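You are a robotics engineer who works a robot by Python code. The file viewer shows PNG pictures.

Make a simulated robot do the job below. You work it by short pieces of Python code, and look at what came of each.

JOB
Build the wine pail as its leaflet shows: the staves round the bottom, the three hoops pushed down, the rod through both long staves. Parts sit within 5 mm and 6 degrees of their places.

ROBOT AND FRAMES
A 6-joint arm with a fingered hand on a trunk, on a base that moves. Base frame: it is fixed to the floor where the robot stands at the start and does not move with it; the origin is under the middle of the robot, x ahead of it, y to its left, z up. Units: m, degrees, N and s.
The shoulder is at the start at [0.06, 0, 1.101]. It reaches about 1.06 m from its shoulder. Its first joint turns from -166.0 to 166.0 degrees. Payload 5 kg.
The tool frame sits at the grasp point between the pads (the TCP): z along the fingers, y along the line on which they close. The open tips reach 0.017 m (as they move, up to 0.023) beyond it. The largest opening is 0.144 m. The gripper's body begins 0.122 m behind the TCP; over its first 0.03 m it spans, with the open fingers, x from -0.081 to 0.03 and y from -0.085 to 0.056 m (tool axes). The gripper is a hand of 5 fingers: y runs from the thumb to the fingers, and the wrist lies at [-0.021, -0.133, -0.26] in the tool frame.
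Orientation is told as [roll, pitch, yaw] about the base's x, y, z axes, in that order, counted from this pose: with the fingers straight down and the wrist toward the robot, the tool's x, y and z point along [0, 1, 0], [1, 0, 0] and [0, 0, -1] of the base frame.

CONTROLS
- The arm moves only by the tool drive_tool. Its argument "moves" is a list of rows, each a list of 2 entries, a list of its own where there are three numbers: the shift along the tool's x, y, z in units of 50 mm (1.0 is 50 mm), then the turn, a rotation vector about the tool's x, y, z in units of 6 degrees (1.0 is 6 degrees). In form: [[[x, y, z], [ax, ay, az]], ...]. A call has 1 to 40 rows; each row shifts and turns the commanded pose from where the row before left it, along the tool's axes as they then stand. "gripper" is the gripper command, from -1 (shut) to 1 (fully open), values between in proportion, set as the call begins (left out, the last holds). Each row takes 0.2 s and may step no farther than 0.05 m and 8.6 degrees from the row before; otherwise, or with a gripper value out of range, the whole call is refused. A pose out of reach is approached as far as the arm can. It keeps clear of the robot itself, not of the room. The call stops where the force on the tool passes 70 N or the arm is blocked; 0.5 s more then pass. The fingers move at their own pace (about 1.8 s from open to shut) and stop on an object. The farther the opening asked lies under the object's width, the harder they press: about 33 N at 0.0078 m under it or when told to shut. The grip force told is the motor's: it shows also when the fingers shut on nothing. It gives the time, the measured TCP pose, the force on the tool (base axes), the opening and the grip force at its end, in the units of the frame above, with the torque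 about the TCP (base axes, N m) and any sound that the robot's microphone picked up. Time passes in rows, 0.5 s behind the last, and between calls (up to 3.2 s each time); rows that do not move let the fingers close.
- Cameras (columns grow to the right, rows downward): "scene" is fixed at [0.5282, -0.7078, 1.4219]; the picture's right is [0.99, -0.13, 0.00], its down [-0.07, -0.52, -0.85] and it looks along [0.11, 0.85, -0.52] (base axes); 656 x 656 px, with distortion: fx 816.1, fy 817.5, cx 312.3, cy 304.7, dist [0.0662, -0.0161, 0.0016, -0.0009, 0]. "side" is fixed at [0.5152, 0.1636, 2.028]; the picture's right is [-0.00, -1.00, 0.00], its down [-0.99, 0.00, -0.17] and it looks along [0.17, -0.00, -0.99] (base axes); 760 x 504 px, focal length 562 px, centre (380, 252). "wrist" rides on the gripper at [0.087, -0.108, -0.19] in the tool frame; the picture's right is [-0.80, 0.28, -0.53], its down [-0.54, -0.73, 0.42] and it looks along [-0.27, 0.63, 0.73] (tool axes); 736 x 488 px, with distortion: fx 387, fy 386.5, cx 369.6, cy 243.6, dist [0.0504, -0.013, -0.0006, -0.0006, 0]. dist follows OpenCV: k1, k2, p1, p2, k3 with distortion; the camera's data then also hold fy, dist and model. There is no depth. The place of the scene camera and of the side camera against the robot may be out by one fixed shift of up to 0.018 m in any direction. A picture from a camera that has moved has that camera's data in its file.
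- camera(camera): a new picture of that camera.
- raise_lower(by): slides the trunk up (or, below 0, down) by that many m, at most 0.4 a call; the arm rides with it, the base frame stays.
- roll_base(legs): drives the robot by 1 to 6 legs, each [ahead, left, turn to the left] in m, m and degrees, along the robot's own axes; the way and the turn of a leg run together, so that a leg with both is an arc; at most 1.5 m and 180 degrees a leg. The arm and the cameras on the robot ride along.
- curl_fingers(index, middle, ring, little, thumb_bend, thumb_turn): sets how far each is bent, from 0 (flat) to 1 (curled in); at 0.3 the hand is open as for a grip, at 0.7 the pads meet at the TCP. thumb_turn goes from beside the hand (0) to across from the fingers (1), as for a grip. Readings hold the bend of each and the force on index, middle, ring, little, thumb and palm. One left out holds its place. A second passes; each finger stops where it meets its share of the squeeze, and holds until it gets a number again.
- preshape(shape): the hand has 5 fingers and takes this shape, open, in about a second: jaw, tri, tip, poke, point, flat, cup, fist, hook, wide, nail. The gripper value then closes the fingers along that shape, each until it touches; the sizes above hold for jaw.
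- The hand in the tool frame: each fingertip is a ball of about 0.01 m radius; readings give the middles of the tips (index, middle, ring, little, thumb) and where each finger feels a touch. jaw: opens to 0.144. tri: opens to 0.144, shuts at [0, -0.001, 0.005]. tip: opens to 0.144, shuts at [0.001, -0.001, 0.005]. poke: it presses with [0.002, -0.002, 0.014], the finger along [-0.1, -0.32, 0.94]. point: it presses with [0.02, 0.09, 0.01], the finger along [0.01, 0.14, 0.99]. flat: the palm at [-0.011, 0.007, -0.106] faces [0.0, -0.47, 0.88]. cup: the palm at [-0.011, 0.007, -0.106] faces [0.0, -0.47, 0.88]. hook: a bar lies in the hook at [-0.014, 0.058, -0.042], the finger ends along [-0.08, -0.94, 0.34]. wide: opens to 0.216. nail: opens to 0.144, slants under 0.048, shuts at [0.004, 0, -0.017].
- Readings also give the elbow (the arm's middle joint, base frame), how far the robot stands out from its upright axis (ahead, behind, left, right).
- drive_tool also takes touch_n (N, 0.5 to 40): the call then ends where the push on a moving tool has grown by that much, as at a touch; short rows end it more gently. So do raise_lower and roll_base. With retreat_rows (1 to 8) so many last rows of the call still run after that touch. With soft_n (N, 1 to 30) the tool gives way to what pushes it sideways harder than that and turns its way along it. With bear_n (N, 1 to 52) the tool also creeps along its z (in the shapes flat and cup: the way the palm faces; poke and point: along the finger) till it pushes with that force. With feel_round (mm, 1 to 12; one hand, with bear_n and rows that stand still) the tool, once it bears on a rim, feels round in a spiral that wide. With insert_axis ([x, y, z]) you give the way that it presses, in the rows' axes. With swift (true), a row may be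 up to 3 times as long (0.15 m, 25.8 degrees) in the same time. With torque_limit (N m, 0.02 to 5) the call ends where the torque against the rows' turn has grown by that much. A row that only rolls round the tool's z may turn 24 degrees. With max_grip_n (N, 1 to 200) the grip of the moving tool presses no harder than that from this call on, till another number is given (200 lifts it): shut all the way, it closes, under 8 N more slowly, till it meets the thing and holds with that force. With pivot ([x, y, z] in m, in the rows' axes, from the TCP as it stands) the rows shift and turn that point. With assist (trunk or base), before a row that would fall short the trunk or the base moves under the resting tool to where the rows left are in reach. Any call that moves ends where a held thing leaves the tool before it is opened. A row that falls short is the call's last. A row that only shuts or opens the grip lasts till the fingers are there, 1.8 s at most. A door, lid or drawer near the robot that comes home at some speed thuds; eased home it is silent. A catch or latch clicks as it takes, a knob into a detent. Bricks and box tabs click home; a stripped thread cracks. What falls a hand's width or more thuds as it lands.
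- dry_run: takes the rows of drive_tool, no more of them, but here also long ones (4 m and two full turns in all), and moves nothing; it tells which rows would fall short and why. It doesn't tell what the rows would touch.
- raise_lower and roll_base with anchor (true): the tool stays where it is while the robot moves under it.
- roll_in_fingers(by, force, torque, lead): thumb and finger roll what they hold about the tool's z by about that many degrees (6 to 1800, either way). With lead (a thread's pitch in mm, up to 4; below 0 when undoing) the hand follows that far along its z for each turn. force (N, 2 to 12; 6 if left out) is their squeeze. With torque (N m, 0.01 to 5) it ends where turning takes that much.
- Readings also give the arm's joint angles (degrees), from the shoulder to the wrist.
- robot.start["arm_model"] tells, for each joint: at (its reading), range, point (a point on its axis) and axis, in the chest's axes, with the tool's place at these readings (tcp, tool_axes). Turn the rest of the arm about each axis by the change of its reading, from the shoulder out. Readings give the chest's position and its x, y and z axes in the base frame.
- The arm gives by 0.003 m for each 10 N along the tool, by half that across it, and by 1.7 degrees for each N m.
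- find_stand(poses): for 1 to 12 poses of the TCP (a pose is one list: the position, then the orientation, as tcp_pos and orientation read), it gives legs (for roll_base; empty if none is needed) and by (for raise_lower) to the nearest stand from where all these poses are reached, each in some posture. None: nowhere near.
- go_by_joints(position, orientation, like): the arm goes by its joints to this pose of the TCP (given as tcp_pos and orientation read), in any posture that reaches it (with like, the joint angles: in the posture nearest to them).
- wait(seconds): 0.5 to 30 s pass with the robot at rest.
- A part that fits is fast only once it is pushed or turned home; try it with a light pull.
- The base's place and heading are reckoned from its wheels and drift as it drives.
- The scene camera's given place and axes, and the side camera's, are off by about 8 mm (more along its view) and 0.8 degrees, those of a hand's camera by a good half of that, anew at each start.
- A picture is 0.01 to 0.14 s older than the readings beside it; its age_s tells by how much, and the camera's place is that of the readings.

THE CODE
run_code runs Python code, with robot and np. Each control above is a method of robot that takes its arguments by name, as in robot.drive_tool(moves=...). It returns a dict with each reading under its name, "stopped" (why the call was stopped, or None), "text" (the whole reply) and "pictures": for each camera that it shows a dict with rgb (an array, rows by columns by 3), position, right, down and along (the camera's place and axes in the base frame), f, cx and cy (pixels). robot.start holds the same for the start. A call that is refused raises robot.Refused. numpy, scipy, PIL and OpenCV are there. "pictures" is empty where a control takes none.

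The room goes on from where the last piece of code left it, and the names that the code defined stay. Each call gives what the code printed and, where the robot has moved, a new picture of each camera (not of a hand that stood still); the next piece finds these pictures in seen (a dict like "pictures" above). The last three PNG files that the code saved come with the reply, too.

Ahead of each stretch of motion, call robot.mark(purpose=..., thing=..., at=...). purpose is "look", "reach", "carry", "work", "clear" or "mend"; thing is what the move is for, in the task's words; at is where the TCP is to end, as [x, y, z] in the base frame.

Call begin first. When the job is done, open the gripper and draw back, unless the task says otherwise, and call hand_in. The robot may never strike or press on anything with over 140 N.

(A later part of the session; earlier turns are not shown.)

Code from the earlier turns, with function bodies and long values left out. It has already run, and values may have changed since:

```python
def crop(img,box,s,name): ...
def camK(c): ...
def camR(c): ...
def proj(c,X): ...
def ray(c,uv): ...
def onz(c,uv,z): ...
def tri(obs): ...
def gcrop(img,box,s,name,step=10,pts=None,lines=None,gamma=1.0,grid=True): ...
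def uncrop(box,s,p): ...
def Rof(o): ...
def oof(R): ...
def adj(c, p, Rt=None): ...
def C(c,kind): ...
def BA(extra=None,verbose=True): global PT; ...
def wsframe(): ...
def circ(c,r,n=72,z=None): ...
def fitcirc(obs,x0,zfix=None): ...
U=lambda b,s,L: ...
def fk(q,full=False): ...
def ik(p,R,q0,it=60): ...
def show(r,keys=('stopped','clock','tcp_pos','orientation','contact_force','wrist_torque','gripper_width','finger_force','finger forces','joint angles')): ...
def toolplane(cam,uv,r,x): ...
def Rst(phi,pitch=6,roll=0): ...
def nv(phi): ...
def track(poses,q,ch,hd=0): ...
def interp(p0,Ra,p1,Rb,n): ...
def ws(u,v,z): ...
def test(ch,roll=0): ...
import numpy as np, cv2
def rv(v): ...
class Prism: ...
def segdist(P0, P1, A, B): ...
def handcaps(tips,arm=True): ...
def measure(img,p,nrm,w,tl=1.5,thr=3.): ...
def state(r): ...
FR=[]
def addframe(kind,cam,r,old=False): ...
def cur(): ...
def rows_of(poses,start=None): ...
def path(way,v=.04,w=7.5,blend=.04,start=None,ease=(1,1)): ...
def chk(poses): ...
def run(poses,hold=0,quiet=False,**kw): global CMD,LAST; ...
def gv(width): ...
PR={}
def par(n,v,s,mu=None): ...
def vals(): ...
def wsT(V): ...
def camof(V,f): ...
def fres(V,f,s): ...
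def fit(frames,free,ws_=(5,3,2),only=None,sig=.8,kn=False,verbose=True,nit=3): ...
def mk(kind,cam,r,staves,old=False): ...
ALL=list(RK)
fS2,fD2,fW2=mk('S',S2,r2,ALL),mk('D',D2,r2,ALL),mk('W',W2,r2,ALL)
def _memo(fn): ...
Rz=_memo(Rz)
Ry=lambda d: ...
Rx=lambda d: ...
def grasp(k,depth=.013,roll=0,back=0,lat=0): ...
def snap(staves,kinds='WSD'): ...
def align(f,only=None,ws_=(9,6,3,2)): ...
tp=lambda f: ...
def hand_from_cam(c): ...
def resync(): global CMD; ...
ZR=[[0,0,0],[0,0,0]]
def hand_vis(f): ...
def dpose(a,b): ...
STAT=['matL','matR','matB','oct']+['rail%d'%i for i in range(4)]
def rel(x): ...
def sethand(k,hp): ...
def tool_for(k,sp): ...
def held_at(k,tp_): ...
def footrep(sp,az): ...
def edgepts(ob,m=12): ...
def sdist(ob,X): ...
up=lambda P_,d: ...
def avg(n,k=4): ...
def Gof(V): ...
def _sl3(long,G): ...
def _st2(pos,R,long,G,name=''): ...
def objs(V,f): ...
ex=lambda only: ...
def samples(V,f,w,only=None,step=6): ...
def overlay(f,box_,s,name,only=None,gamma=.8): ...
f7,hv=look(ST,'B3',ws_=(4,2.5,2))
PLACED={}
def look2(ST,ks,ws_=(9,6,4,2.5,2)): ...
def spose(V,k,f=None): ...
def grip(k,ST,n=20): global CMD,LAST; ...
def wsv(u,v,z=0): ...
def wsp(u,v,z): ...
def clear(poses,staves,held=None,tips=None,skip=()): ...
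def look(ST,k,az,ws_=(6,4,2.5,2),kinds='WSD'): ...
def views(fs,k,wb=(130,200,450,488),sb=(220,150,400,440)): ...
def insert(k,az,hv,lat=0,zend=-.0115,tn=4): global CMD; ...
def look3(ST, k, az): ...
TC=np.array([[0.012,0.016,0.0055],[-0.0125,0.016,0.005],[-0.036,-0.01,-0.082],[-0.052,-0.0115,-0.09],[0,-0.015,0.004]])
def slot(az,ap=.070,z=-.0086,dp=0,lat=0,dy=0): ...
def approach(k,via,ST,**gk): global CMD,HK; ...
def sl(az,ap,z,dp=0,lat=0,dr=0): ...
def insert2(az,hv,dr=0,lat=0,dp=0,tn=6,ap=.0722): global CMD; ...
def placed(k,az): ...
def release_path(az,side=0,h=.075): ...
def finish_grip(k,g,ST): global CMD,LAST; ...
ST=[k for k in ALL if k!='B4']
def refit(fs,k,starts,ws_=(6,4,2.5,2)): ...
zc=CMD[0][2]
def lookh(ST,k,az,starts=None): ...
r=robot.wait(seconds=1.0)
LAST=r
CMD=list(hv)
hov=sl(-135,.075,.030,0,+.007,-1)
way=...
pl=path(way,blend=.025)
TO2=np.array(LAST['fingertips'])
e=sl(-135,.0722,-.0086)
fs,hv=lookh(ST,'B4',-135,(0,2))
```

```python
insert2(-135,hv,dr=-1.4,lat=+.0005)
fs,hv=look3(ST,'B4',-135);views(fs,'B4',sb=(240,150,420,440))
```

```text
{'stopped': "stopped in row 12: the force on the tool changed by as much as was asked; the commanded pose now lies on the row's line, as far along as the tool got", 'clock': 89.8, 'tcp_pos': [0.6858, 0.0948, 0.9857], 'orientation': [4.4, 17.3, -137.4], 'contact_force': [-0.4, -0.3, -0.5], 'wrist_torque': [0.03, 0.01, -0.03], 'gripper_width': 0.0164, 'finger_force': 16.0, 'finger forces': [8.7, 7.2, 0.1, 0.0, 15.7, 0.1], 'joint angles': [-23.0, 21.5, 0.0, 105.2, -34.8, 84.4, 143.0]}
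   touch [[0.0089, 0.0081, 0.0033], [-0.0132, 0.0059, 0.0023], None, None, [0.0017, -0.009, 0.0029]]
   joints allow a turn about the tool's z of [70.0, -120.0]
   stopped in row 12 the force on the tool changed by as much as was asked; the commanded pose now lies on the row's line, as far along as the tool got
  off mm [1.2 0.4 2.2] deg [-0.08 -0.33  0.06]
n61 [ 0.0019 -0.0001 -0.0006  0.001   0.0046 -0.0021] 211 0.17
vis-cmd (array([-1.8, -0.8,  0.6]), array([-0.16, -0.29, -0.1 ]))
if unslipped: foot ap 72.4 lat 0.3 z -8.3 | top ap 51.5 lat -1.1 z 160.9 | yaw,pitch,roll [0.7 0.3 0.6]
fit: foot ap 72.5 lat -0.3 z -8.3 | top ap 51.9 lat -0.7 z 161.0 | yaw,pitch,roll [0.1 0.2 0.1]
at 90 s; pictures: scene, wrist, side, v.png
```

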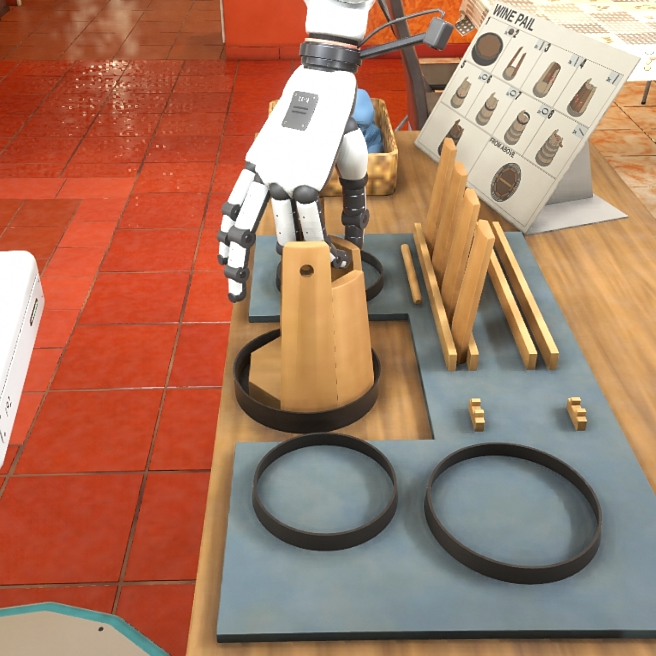

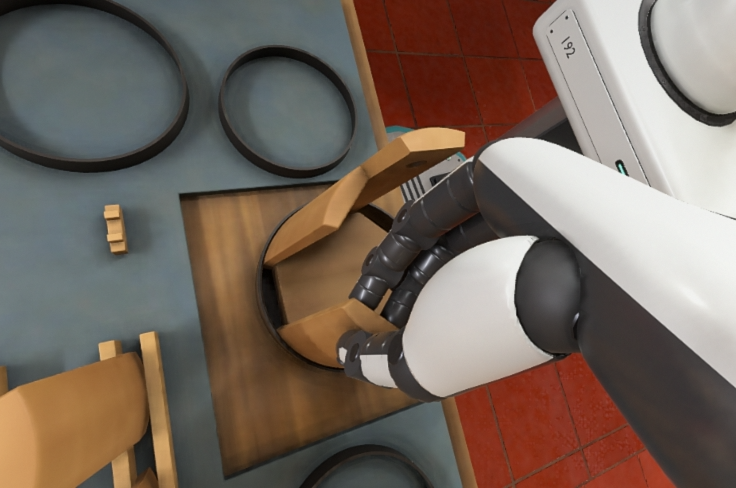

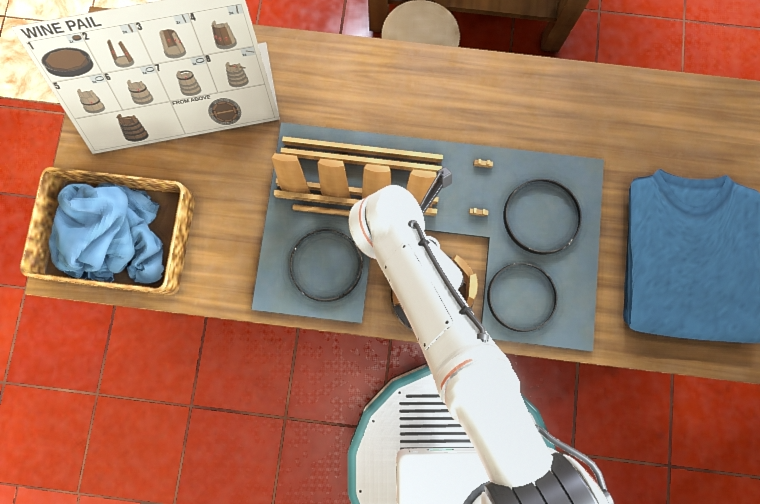

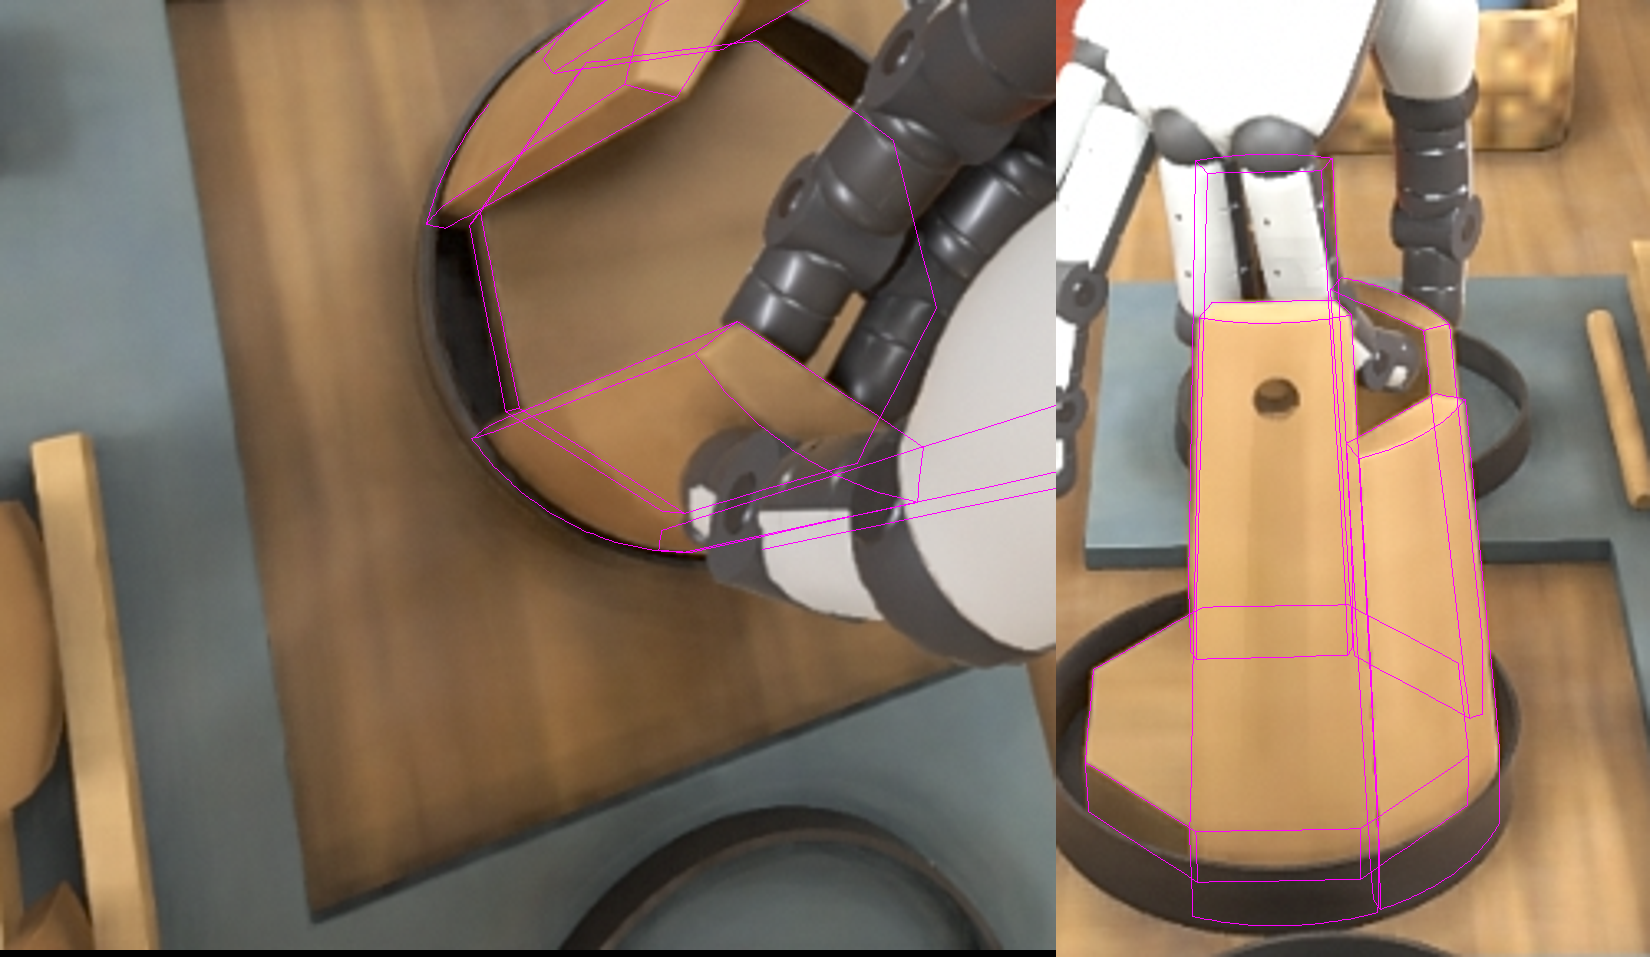

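```python
CMD=list(hv);ST=list(ALL);placed('B4',-135)
rp=release_path(-135,+.004,.10)
robot.mark(purpose='clear',thing='short stave',at=list(map(float,rp[-1][0])))
r=robot.curl_fingers(index=.6,middle=.6,thumb_bend=.6,ring=0,little=0);LAST=r;print(r['fingertips'],r['bend'],r['finger forces'])
pl1=path(rp,v=.03,blend=.02);clear([tuple(CMD)]+pl1,ST)
if max(r['finger forces'])<1 and r['fingertips'][0][1]-r['fingertips'][4][1]>.042:
    run(pl1)
    fs,hv=look2(ST,['B4','B2','B1','B3'],ws_=(4,2.5,2));views(fs,'B4',sb=(240,150,420,440))
```

```text
[[0.0072, 0.0243, 0.0035], [-0.0157, 0.0273, 0.0042], [-0.0465, 0.136, -0.0315], [-0.075, 0.1059, -0.0502], [-0.0016, -0.0295, 0.0033]] [0.63, 0.61, 0.02, 0.02, 0.5, 1.0] [0.0, 0.0, 0.1, 0.1, 0.0, 0.0]
clear: [(('hand', 'B4'), 6.5, 1, 'f0'), (('hand', 'B3'), 7.6, 4, 'f1'), (('hand', 'B1'), 15.1, 2, 'f0')]
{'stopped': None, 'clock': 92.8, 'tcp_pos': [0.6872, 0.0897, 1.0843], 'orientation': [4.4, 17.3, -137.4], 'contact_force': [0.6, 0.1, -0.6], 'wrist_torque': [-0.02, 0.0, 0.03], 'gripper_width': 0.0423, 'finger_force': 0.0, 'finger forces': [0.0, 0.0, 0.1, 0.0, 0.0, 0.0], 'joint angles': [-22.4, 14.7, 0.0, 99.3, -41.1, 100.4, 133.6]}
   joints allow a turn about the tool's z of [70.0, -130.0]
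  off mm [ 2.3  0.1 -2. ] deg [0.16 0.29 0.1 ]
n64 [-0.0008 -0.001  -0.0009 -0.0008  0.0004 -0.0006] 285 0.15
vis-reading (array([-0.6, -0.4,  1.1]), array([-0.08, -0.04, -0.07])) vis-cmd (array([ 1.7, -0.3, -0.9]), array([0.09, 0.25, 0.03]))
B4 foot ap 72.5 lat -0.0 z -8.8 | top ap 48.8 lat -0.3 z 160.0 | yaw,pitch,roll [0.3 1.3 0.1]
B2 foot ap 72.5 lat -1.9 z -8.8 | top ap 52.3 lat -1.0 z 160.5 | yaw,pitch,roll [ 1.6  0.1 -0.1]
B1 foot ap 72.4 lat -2.1 z -8.7 | top ap 52.5 lat -1.0 z 160.6 | yaw,pitch,roll [ 1.1 -0.  -0.2]
B3 foot ap 72.5 lat -1.5 z -8.6 | top ap 51.6 lat -1.5 z 160.6 | yaw,pitch,roll [0.4 0.3 0. ]
at 93 s; pictures: scene, wrist, side, v.png
```

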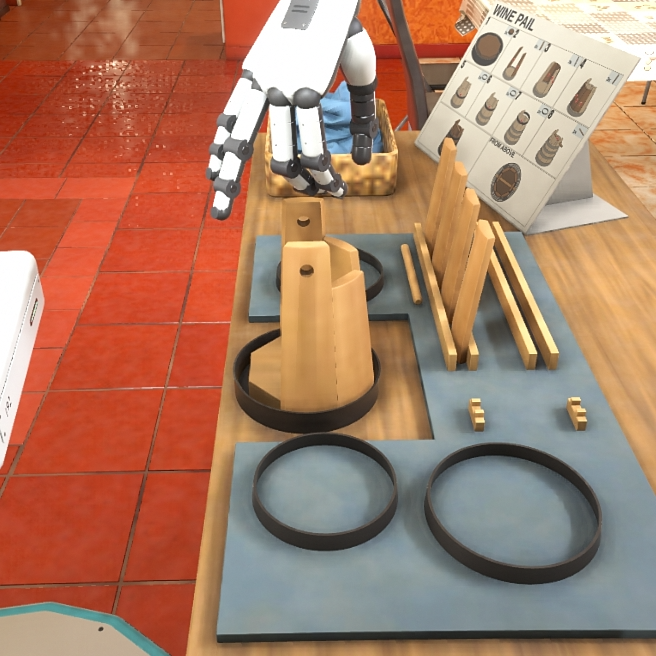

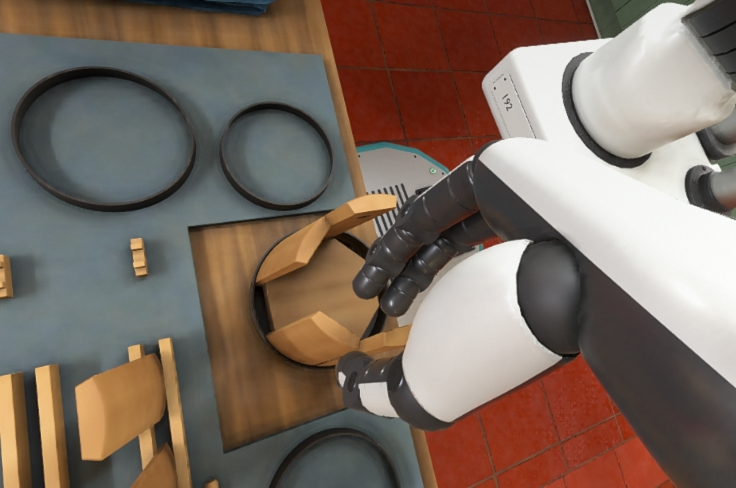

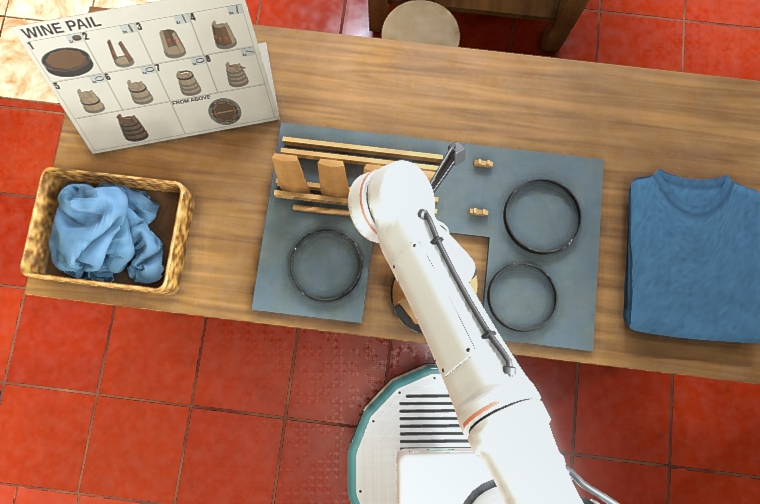

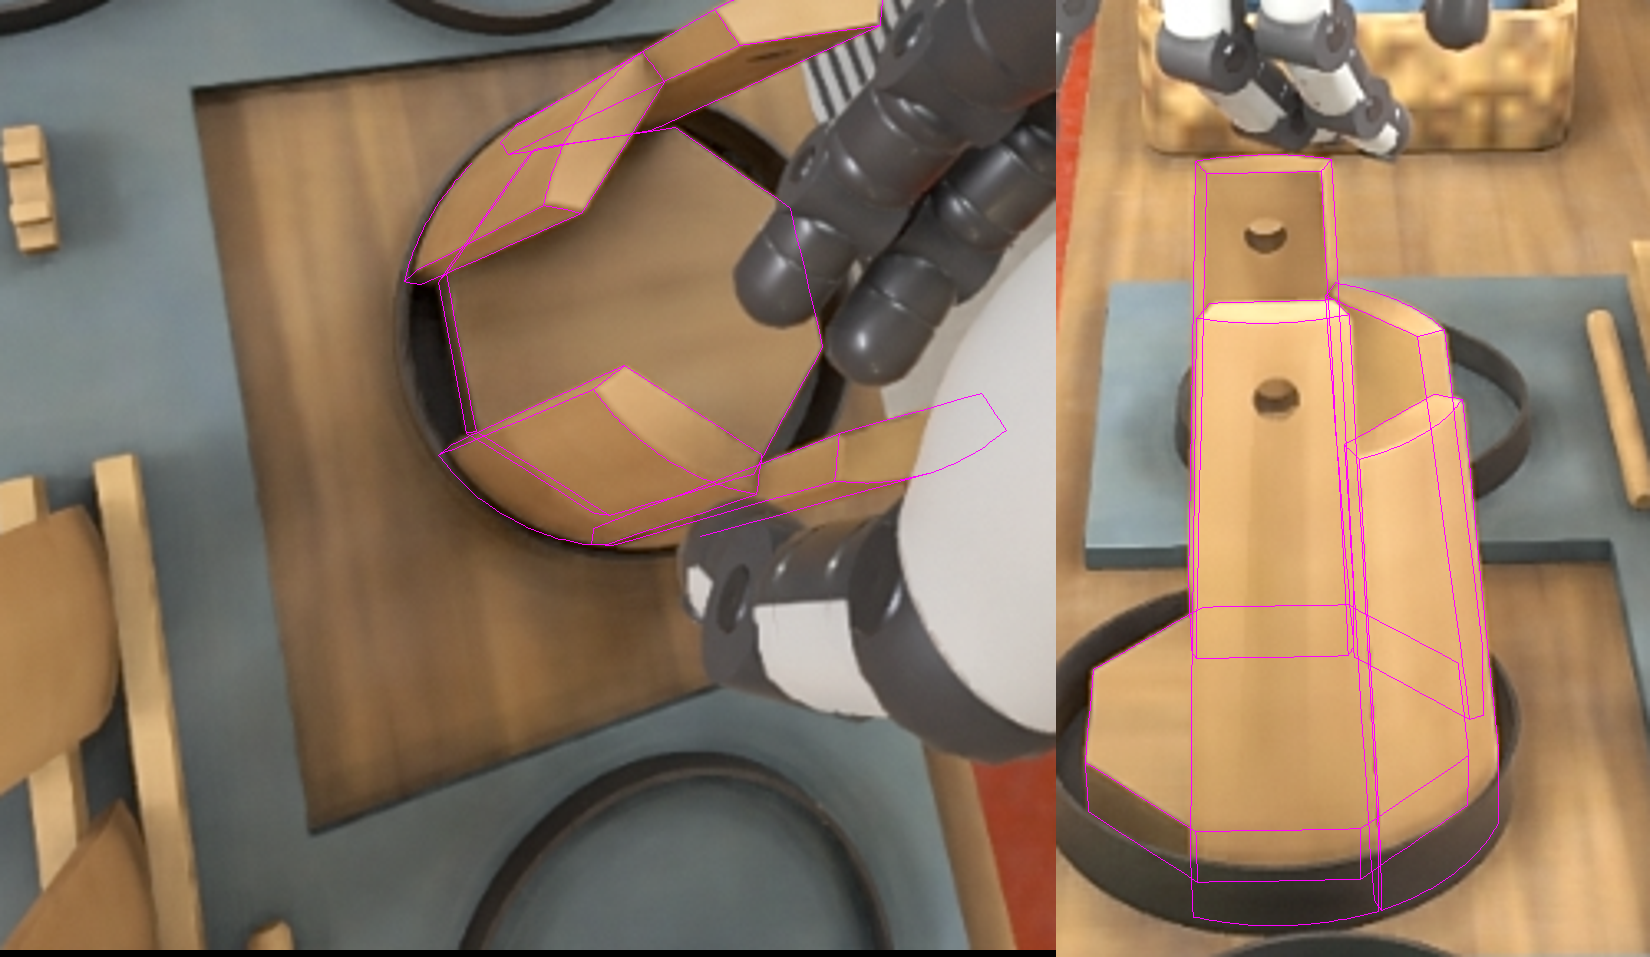

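```python
CMD=list(hv);ch0=np.array(LAST['chest position'])
TO=TC.copy();TO[:2,1]=.026;TO[4,1]=-.027
for ro in (-8,-12,-16,-20):
    HK='F4';g=grasp(HK,roll=ro,depth=.014);sethand(HK,g);PR['F4h'][0][5]-=1;S_=[k for k in ALL if k!=HK]
    pl=[sl(180,.11,.06),sl(180,.076,.026,-1),sl(180,.0722,.02,-1),sl(180,.0722,-.0086)]
    T=track(pl,np.array([1.6,31,87,-34,113,147.]),ch0);print(ro,T[:,5].round(),T[:,4].round())
    clear(pl,S_,None,TC);clear([pl[-1],up(pl[-1],.07)],S_,None,TO)
print('az45')
for ro in (-20,-30,-40):
    HK='F3';g=grasp(HK,roll=ro,depth=.014,lat=.003);sethand(HK,g);S_=[k for k in ALL if k!=HK]
    pl=[sl(45,.0722,.024,0,0,-1.4),sl(45,.0722,-.0086)];clear(pl,S_,None,TC)
```

```text
-8 [148. 152. 152. 155.] [119. 111. 109. 103.]
clear: [(('hand', 'B4'), -4.0, 2, 'f1'), (('hand', 'B3'), 0.4, 2, 'f3'), (('hand', 'B2'), 0.9, 2, 'f0'), (('hand', 'B1'), 11.3, 2, 'f0')]
clear: [(('hand', 'B3'), 2.3, 0, 'f2'), (('hand', 'B4'), 3.9, 0, 'f1'), (('hand', 'B2'), 8.9, 0, 'f0'), (('hand', 'B1'), 12.9, 0, 'f0')]
-12 [145. 148. 149. 151.] [118. 110. 109. 102.]
clear: [(('hand', 'B4'), -3.2, 2, 'f1'), (('hand', 'B2'), 0.8, 1, 'f0'), (('hand', 'B3'), 2.0, 2, 'f3'), (('hand', 'B1'), 5.7, 2, 'f0')]
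clear: [(('hand', 'B4'), 4.0, 0, 'f1'), (('hand', 'B3'), 5.9, 0, 'f2'), (('hand', 'B1'), 8.5, 0, 'f0'), (('hand', 'B2'), 9.1, 0, 'f0')]
-16 [142. 144. 145. 147.] [117. 110. 108. 102.]
clear: [(('hand', 'B4'), -2.3, 2, 'f1'), (('hand', 'B2'), -0.0, 1, 'f0'), (('hand', 'B1'), 1.5, 2, 'f0'), (('hand', 'B3'), 3.7, 2, 'f3')]
clear: [(('hand', 'B4'), 4.1, 0, 'f1'), (('hand', 'B1'), 6.6, 0, 'f0'), (('hand', 'B2'), 9.3, 0, 'f0'), (('hand', 'B3'), 9.7, 0, 'f2')]
-20 [138. 140. 141. 142.] [117. 110. 108. 102.]
clear: [(('hand', 'B4'), -1.7, 2, 'f1'), (('hand', 'B1'), -1.1, 2, 'f0'), (('hand', 'B2'), -0.3, 1, 'f0'), (('hand', 'B3'), 5.5, 2, 'f3')]
clear: [(('hand', 'B4'), 4.2, 0, 'f1'), (('hand', 'B1'), 4.3, 0, 'f0'), (('hand', 'B2'), 9.5, 0, 'f0'), (('hand', 'B3'), 13.6, 0, 'f2')]
az45
clear: [(('hand', 'B1'), -4.0, 0, 'f2'), (('hand', 'B3'), 12.6, 0, 'f0')]
clear: [(('hand', 'B1'), 5.2, 0, 'f2'), (('hand', 'B3'), 6.6, 0, 'f1')]
clear: [(('hand', 'B3'), 3.9, 0, 'f1'), (('hand', 'B1'), 6.8, 0, 'f1')]
at 93 s; pictures: none, as the robot has not moved
```

```python
from scipy.spatial import cKDTree
def surf(ob,d=.001):
    n=ob.n;V_=ob.V;ring=[]
    for i in range(n):
        j=(i+1)%n;m_=max(2,int(np.linalg.norm(V_[n+i]-V_[n+j])/d));t=np.arange(m_)/m_
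        ring.append(np.c_[V_[i]+(V_[j]-V_[i])*t[:,None],V_[n+i]+(V_[n+j]-V_[n+i])*t[:,None]])
    ring=np.vstack(ring);H=np.linalg.norm(V_[n]-V_[0]);t=np.linspace(0,1,max(2,int(H/d/1.5)))[:,None,None]
    S=(ring[None,:,:3]*(1-t)+ring[None,:,3:]*t).reshape(-1,3);c=V_[n:].mean(0)
    return np.vstack([S]+[c+(ring[:,3:]-c)*s for s in (.2,.4,.6,.8)])
def hclear(poses,staves,tips=None,extra=None,lim=.015,n=5):
    O=objs(vals(),dict(staves=staves));caps=handcaps(tips if tips is not None else LAST['fingertips']);best={}
    Tr={k:cKDTree(surf(O[k])) for k in staves};Tr.update({k:cKDTree(v) for k,v in (extra or {}).items()});pl=[poses[0]]
    for a_,b_ in zip(poses[:-1],poses[1:]): pl+=interp(a_[0],a_[1],b_[0],b_[1],n)
    Hl=np.array([A+(B-A)*t for A,B,r_,nm in caps for t in np.linspace(0,1,12)]);Hr=np.repeat([c[2] for c in caps],12);Hn=np.repeat([c[3] for c in caps],12)
    for i,(p,R) in enumerate(pl):
        for k,T in Tr.items():
            d=T.query(p+Hl@R.T,distance_upper_bound=.07)[0]-Hr
            for nm in set(Hn):
                m_=d[Hn==nm].min()
                if m_<best.get((k,nm),(lim,))[0]: best[(k,nm)]=(m_,round(i/n,1))
    print('  hand:',[(k,str(nm),round(float(v[0])*1000,1),v[1]) for (k,nm),v in sorted(best.items(),key=lambda kv:kv[1][0])])
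def drawhand(f,box_,s,name,tips=None):
    c=camof(vals(),f);L=[];st_=f['st']
    for A,B,r_,nm in handcaps(st_['tips'] if tips is None else tips,False):
        if nm=='palm': continue
        for X in (A,B):
            Xw=st_['p']+st_['R']@X;t=np.linspace(0,2*np.pi,24);L.append(proj(c,Xw+r_*(np.cos(t)[:,None]*c['right']+np.sin(t)[:,None]*c['down'])))
        L.append(proj(c,[st_['p']+st_['R']@A,st_['p']+st_['R']@B]))
    gcrop(f['cam']['rgb'],box_,s,name,lines=L,grid=False,gamma=.7)
fa=[f for f in FR if f['kind']=='S' and 'B2h' in f['staves']][0]
drawhand(fa,(500,20,656,240),4,'a.png');drawhand(f7['S'],(200,90,360,240),5,'b.png');drawhand(fS2,(120,0,480,220),3,'c.png')
```

```text
at 93 s; pictures: a.png, b.png, c.png
```

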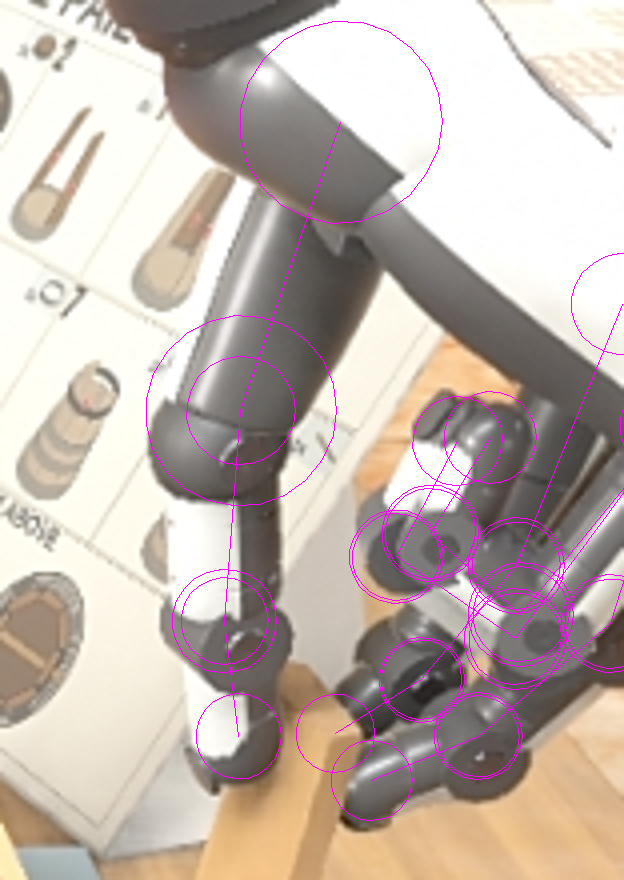

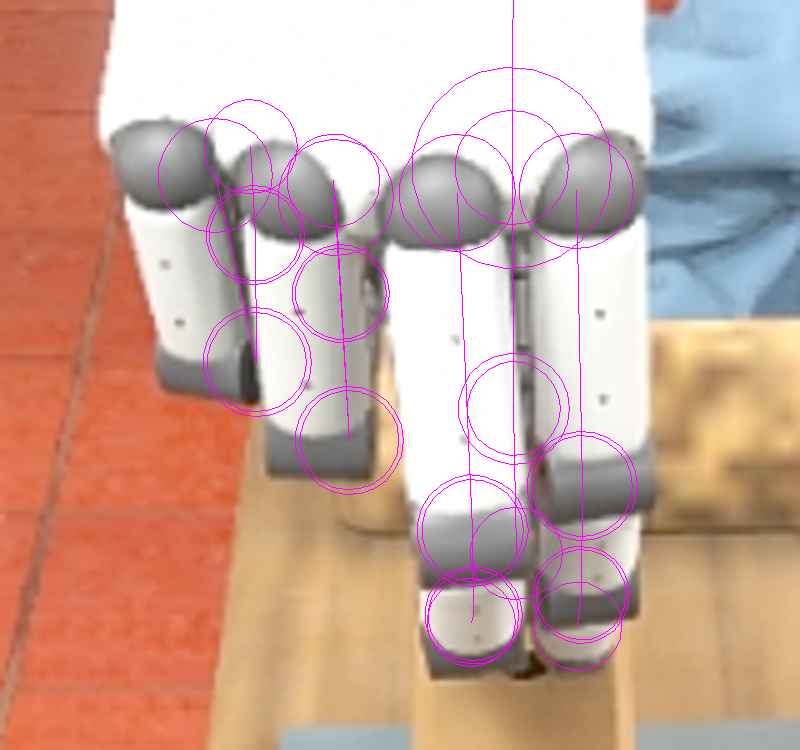

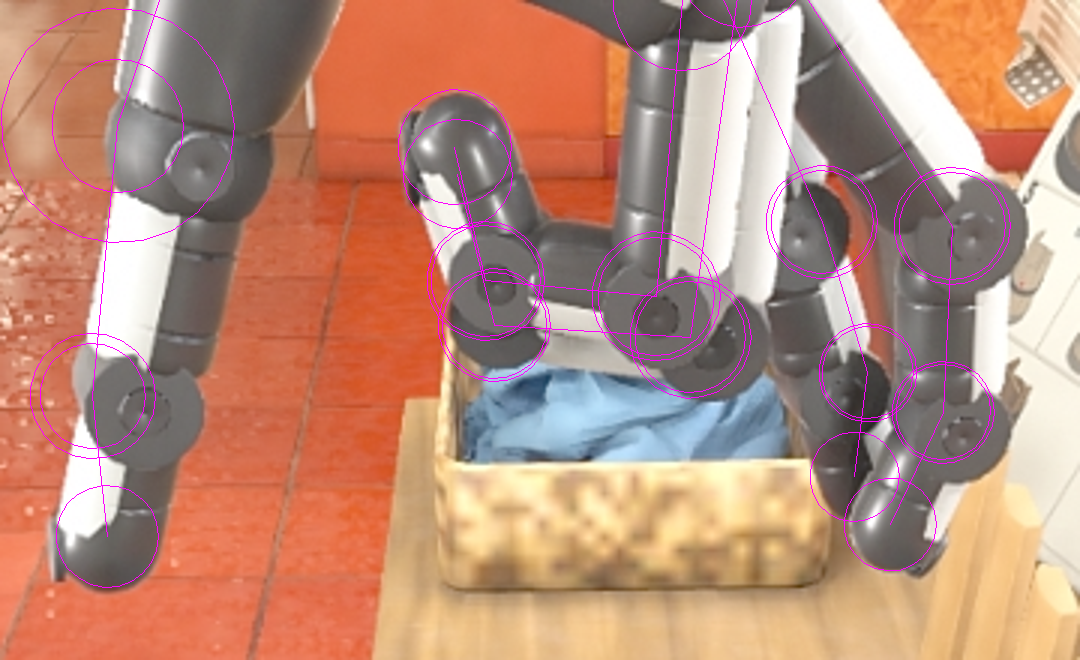

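```python
MCP=np.array([[.0155,.040,-.112],[-.015,.048,-.115],[-.046,.040,-.116],[-.071,.025,-.116]]);L1=[.066,.073,.068,.053];L2=[.057,.063,.060,.050]
def handcaps(tips,arm=True):
    tips=np.array(tips);Cp=[]
    for k in range(4):
        d=tips[k]-MCP[k];d[0]=0;L=np.linalg.norm(d);e=d/L;l2=L2[k] if L>.08 else L2[k]*.92
        x=np.clip((L*L+L1[k]**2-l2**2)/(2*L),-L1[k],L1[k]);h=np.sqrt(max(L1[k]**2-x*x,0));w=np.array([0,e[2],-e[1]])
        P=MCP[k]+e*x+w*h;P[0]+=(tips[k][0]-MCP[k][0])*(.5 if L>.08 else .25);dd=tips[k]-P;w2=np.array([0,dd[2],-dd[1]]);Dp=P+dd*.6+w2*(.12 if L>.08 else .35)*(h>.005)
        Cp+=[(MCP[k],P,.0115,'f%d'%k),(P,Dp,.0105,'f%d'%k),(Dp,tips[k],.0093,'f%d'%k),(MCP[k]+[0,-.01,-.006],np.array([MCP[k][0]*.6-.008,-.05,-.172]),.017,'palm')]
    t=tips[4];c=np.array([.008,-.035,-.145]);mm=c+(t-c)*.5+[0,-.010,0];ip=c+(t-c)*.82+[0,-.004,0]
    Cp+=[(c,mm,.019,'th'),(mm,ip,.0125,'th'),(ip,t,.0105,'th')]
    if arm: Cp+=[(np.array([-.021,-.06,-.165]),np.array([-.021,-.133,-.26]),.045,'wrist'),(np.array([.087,-.108,-.19]),np.array([.095,-.127,-.212]),.025,'cam')]
    return Cp
drawhand(f7['S'],(200,90,360,240),4,'b.png');drawhand(fS2,(120,0,480,220),2.5,'c.png')
S_=list(PLACED)
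for ro,la in ((-10,0),(-14,0),(-14,.002),(-18,0),(-18,-.002)):
    HK='F4';g=grasp(HK,roll=ro,depth=.012,lat=la);sethand(HK,g);PR['F4h'][0]+=[0,-.0005,0,0,0,-1]
    pl=[sl(180,.11,.06),sl(180,.076,.026,0),sl(180,.0722,.02,0),sl(180,.0722,-.0086)]
    print(ro,la);hclear(pl,S_,TC,lim=.008);hclear([pl[-1],up(pl[-1],.07)],S_,TO,lim=.008)
print('az45')
for ro in (-28,-35,-42):
    HK='F3';g=grasp(HK,roll=ro,depth=.014,lat=.002);sethand(HK,g)
    pl=[sl(45,.0722,.024,0,0,-1.4),sl(45,.0722,-.0086)];print(ro);hclear(pl,S_,TC,lim=.01);hclear([pl[-1],up(pl[-1],.07)],S_,TO,lim=.008)
```

```text
-10 0
  hand: [('B3', 'f2', -1.1, 2.8), ('B4', 'f1', -0.7, 2.6), ('B3', 'f3', 2.4, 3.0), ('B2', 'f0', 3.7, 2.4)]
  hand: [('B3', 'f2', -0.6, 0.0), ('B3', 'f3', 2.4, 0.0), ('B4', 'f1', 6.4, 0.2)]
-14 0
  hand: [('B4', 'f1', -0.5, 2.6), ('B3', 'f2', 3.3, 3.0), ('B2', 'f0', 3.8, 2.4), ('B1', 'f0', 5.6, 3.0), ('B3', 'f3', 6.3, 3.0)]
  hand: [('B3', 'f2', 3.3, 0.0), ('B1', 'f0', 5.4, 0.0), ('B3', 'f3', 6.3, 0.0), ('B4', 'f1', 6.7, 0.2)]
-14 0.002
  hand: [('B4', 'f1', 1.0, 2.6), ('B2', 'f0', 2.2, 2.4), ('B1', 'f0', 3.7, 3.0), ('B3', 'f2', 5.3, 2.8), ('B3', 'f3', 6.6, 3.0)]
  hand: [('B1', 'f0', 3.5, 0.0), ('B3', 'f2', 5.3, 0.0), ('B3', 'f3', 6.6, 0.0)]
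-18 0
  hand: [('B4', 'f1', -0.2, 2.6), ('B1', 'f0', 0.4, 3.0), ('B2', 'f0', 3.9, 2.4), ('B3', 'f2', 7.5, 3.0)]
  hand: [('B1', 'f0', 0.3, 0.0), ('B4', 'f1', 7.1, 0.2), ('B3', 'f2', 7.5, 0.0)]
-18 -0.002
  hand: [('B4', 'f1', -1.5, 2.6), ('B1', 'f0', 2.4, 3.0), ('B3', 'f2', 5.5, 3.0), ('B2', 'f0', 5.6, 2.4)]
  hand: [('B1', 'f0', 2.2, 0.0), ('B3', 'f2', 5.5, 0.0), ('B4', 'f1', 5.7, 0.2)]
az45
-28
  hand: [('B1', 'f2', 2.6, 1.0), ('B1', 'f1', 6.5, 0.6)]
  hand: [('B1', 'f2', 2.6, 0.0), ('B1', 'f1', 6.9, 0.8)]
-35
  hand: [('B1', 'f1', 7.1, 0.8), ('B3', 'f1', 9.8, 1.0)]
  hand: [('B3', 'f1', 6.0, 0.0), ('B1', 'f1', 7.4, 0.8)]
-42
  hand: [('B3', 'f1', 6.6, 1.0), ('B1', 'f1', 7.9, 1.0)]
  hand: [('B3', 'f1', 2.1, 0.0)]
at 93 s; pictures: b.png, c.png
```

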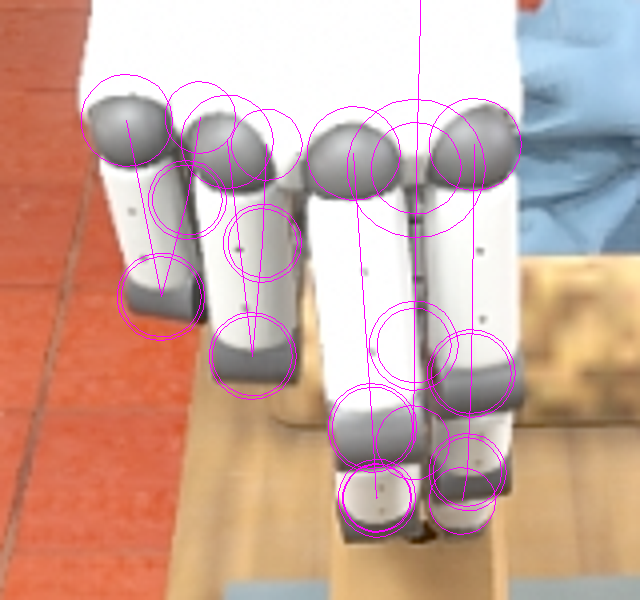

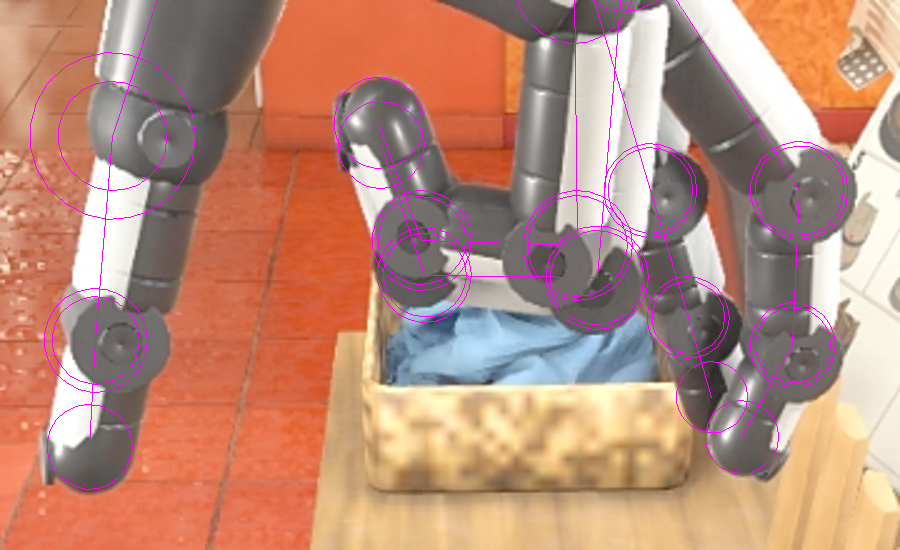

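```python
def finish_grip(k,g,ST,n=26):
    global CMD,LAST
    f=snap(ST,'W')['W'];align(f,only=STAT+[s for s in ST if s not in PLACED],ws_=(8,5,3,2));hv=hand_vis(f);print('vis-cmd',dpose(hv,CMD))
    assert np.linalg.norm(hv[0]-CMD[0])<.009
    CMD=list(hv);run(path([g],v=.02,ease=(1,1)),quiet=True)
    f=snap(ST,'W')['W'];align(f,only=STAT+[s for s in ST if s not in PLACED],ws_=(5,3,2));hv=hand_vis(f);print('vis-cmd',dpose(hv,CMD));print('in hand',sethand(k,hv));CMD=list(hv)
    r=robot.drive_tool(moves=[ZR],gripper=-1,max_grip_n=n)
    LAST=r;show(r);print(r['fingertips'],r['bend'])
    PR[k+'h'][0]+=[-.0003,-.001,0,0,.3,-1]
HK='F4';GK=dict(roll=-13.5,depth=.012,lat=.001);g=grasp(HK,**GK);pre=up(g,.035)
robot.mark(purpose='reach',thing='short stave',at=list(map(float,g[0])))
m1=(np.array([.77,.085,1.095]),Rst(-85,8,-5))
pl=path([m1],ease=(1,0));pl2=path([up(g,.07),pre],start=m1,ease=(0,1));chk(pl+pl2);hclear([tuple(CMD)]+pl,ST,lim=.03,n=2)
run(pl,quiet=True);run(pl2,gripper=gv(.04));print(LAST['shape'],LAST['bend'],LAST['fingertips'])
```

```text
rows 22 q min [-23.  15.  84. -59.  49.  28.] max [-19.  26.  99. -42. 104. 131.] err 0.0 smin 0.093 dq 7.0
  hand: [('B3', 'f1', 26.8, 0.0)]
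{'stopped': None, 'clock': 98.2, 'tcp_pos': [0.8472, 0.0883, 1.0275], 'orientation': [-13.5, 7.8, -7.2], 'contact_force': [-0.5, -0.4, -0.7], 'wrist_torque': [-0.02, -0.04, -0.01], 'gripper_width': 0.0395, 'finger_force': 0.0, 'finger forces': [0.1, 0.0, 0.0, 0.1, 0.0, 0.0], 'joint angles': [-18.9, 26.3, 0.0, 93.3, -47.4, 49.8, 29.5]}
   joints allow a turn about the tool's z of [90.0, -120.0]
  off mm [ 0.9  1.1 -1.6] deg [-0.03  0.32 -0.32]
tri [0.59, 0.59, 0.95, 0.96, 0.59, 1.0] [[0.0139, 0.0302, 0.0062], [-0.013, 0.0303, 0.0051], [-0.0348, -0.01, -0.0788], [-0.0514, -0.0118, -0.0872], [0.0002, -0.0312, 0.0042]]
at 98 s; pictures: scene, wrist, side
```

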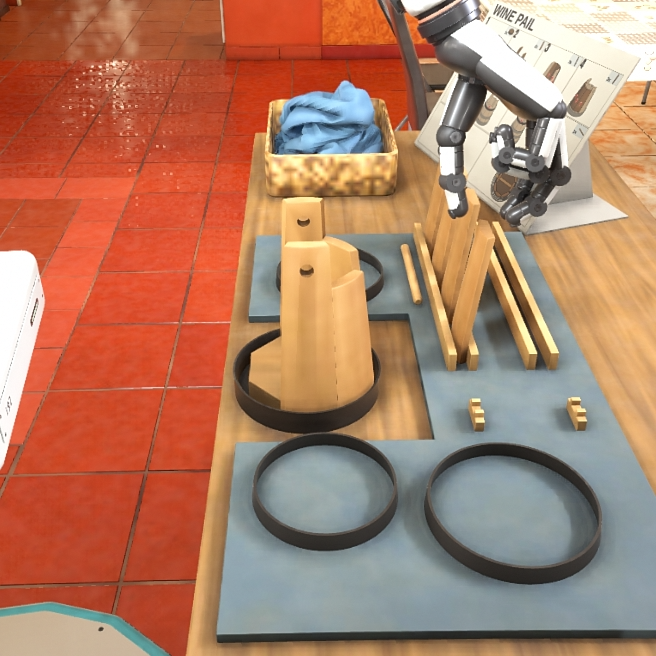

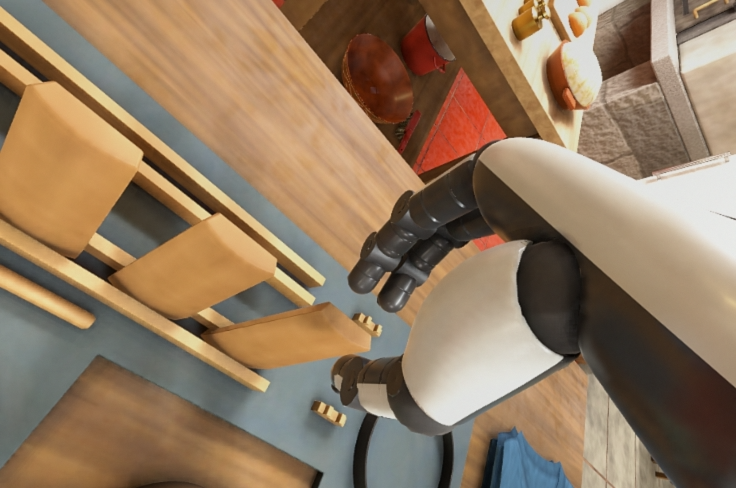

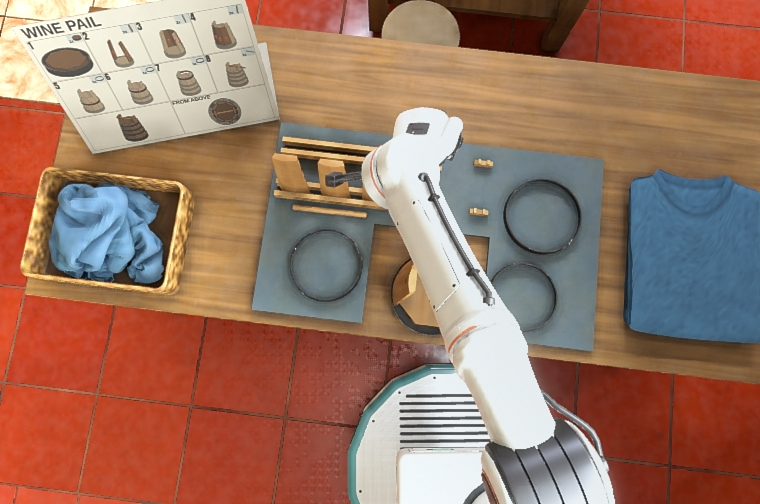

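```python
finish_grip('F4',g,ST)
ST=[k for k in ALL if k!='F4']
def sw(u,v,z,az,dp=0):
    # tool pose with the held stave's foot at workspace (u,v,z), facing az
    V=vals();Gg=Gof(V);Rr=Rz(float(V['ws'][2]+az))@Ry(dp)
    return tool_for(HK,(wsp(u,v,z)-Rr@np.array([-Gg['k']*Gg['Hs'],0,-Gg['Hs']]),Rr))
ax=held_at(HK,CMD)[1]@np.array([.117,0,1.])
hov=sl(180,.0785,.028,0,.0008)
way=[(CMD[0]+ax*.05,CMD[1]),sw(.165,.03,.075,-35,-2),sw(.145,.015,.08,-100,-2),sw(.135,.002,.075,-175,-1),sl(180,.10,.045,0,.0008),hov]
pl=path(way,blend=.025);chk(pl);clear([tuple(CMD)]+pl,ST,HK);hclear([tuple(CMD)]+pl,ST,n=2)
```

```text
n67 [ 0.001  -0.0013 -0.0009  0.0012  0.0027  0.0016] 537 0.18
vis-cmd (array([ 0.5,  2.2, -1.8]), array([-0.09,  0.36, -0.18]))
n68 [-0.0027  0.0015  0.     -0.0048 -0.0069 -0.0034] 549 0.25
vis-cmd (array([-0.8,  0.3, -0.1]), array([ 0.06, -0.52,  0.31]))
in hand [-0.0042  0.0073 -0.0074 -1.7502 -5.9393 13.4902]
{'stopped': None, 'clock': 100.8, 'tcp_pos': [0.8461, 0.0881, 0.9955], 'orientation': [-13.2, 7.3, -6.5], 'contact_force': [0.3, 1.1, 1.5], 'wrist_torque': [-0.02, 0.03, -0.01], 'gripper_width': 0.012, 'finger_force': 23.1, 'finger forces': [1.1, 1.3, 0.0, 0.0, 2.5, 0.0], 'joint angles': [-18.6, 28.1, 0.0, 95.6, -48.7, 44.7, 34.2]}
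   mean force [0.02, 0.11, 0.3]
   touch [[0.013, 0.0063, 0.0065], [-0.0123, 0.0061, 0.0056], None, None, [-0.0005, -0.0092, 0.0042]]
   joints allow a turn about the tool's z of [100.0, -120.0]
[[0.0129, 0.0156, 0.0059], [-0.0134, 0.0151, 0.0061], [-0.0348, -0.01, -0.0788], [-0.0521, -0.011, -0.0875], [0.0005, -0.0192, 0.0044]] [0.67, 0.67, 0.95, 0.96, 0.66, 1.0]
rows 29 q min [-22.  24.  61. -67.  46.  29.] max [ -4.  43.  95. -20. 142. 146.] err 0.0 smin 0.052 dq 11.0
clear: [(('F4', 'rail0'), -1.4, 0, ''), (('F4', 'B2'), 1.9, 28, ''), (('F4', 'B4'), 2.0, 28, ''), (('F4', 'rail1'), 3.3, 1, ''), (('F4', 'B4_f'), 4.2, 28, ''), (('F4', 'B2_f'), 4.3, 28, ''), (('F4', 'matB'), 5.2, 0, ''), (('hand', 'B1'), 6.9, 28, 'f0'), (('hand', 'B2'), 9.8, 28, 'f0'), (('F4', 'oct'), 11.1, 28, ''), (('hand', 'B4'), 15.8, 28, 'f1')]
  hand: [('B2', 'f0', 11.1, 29.0), ('B1', 'f0', 14.5, 29.0)]
at 101 s; pictures: scene, wrist, side
```

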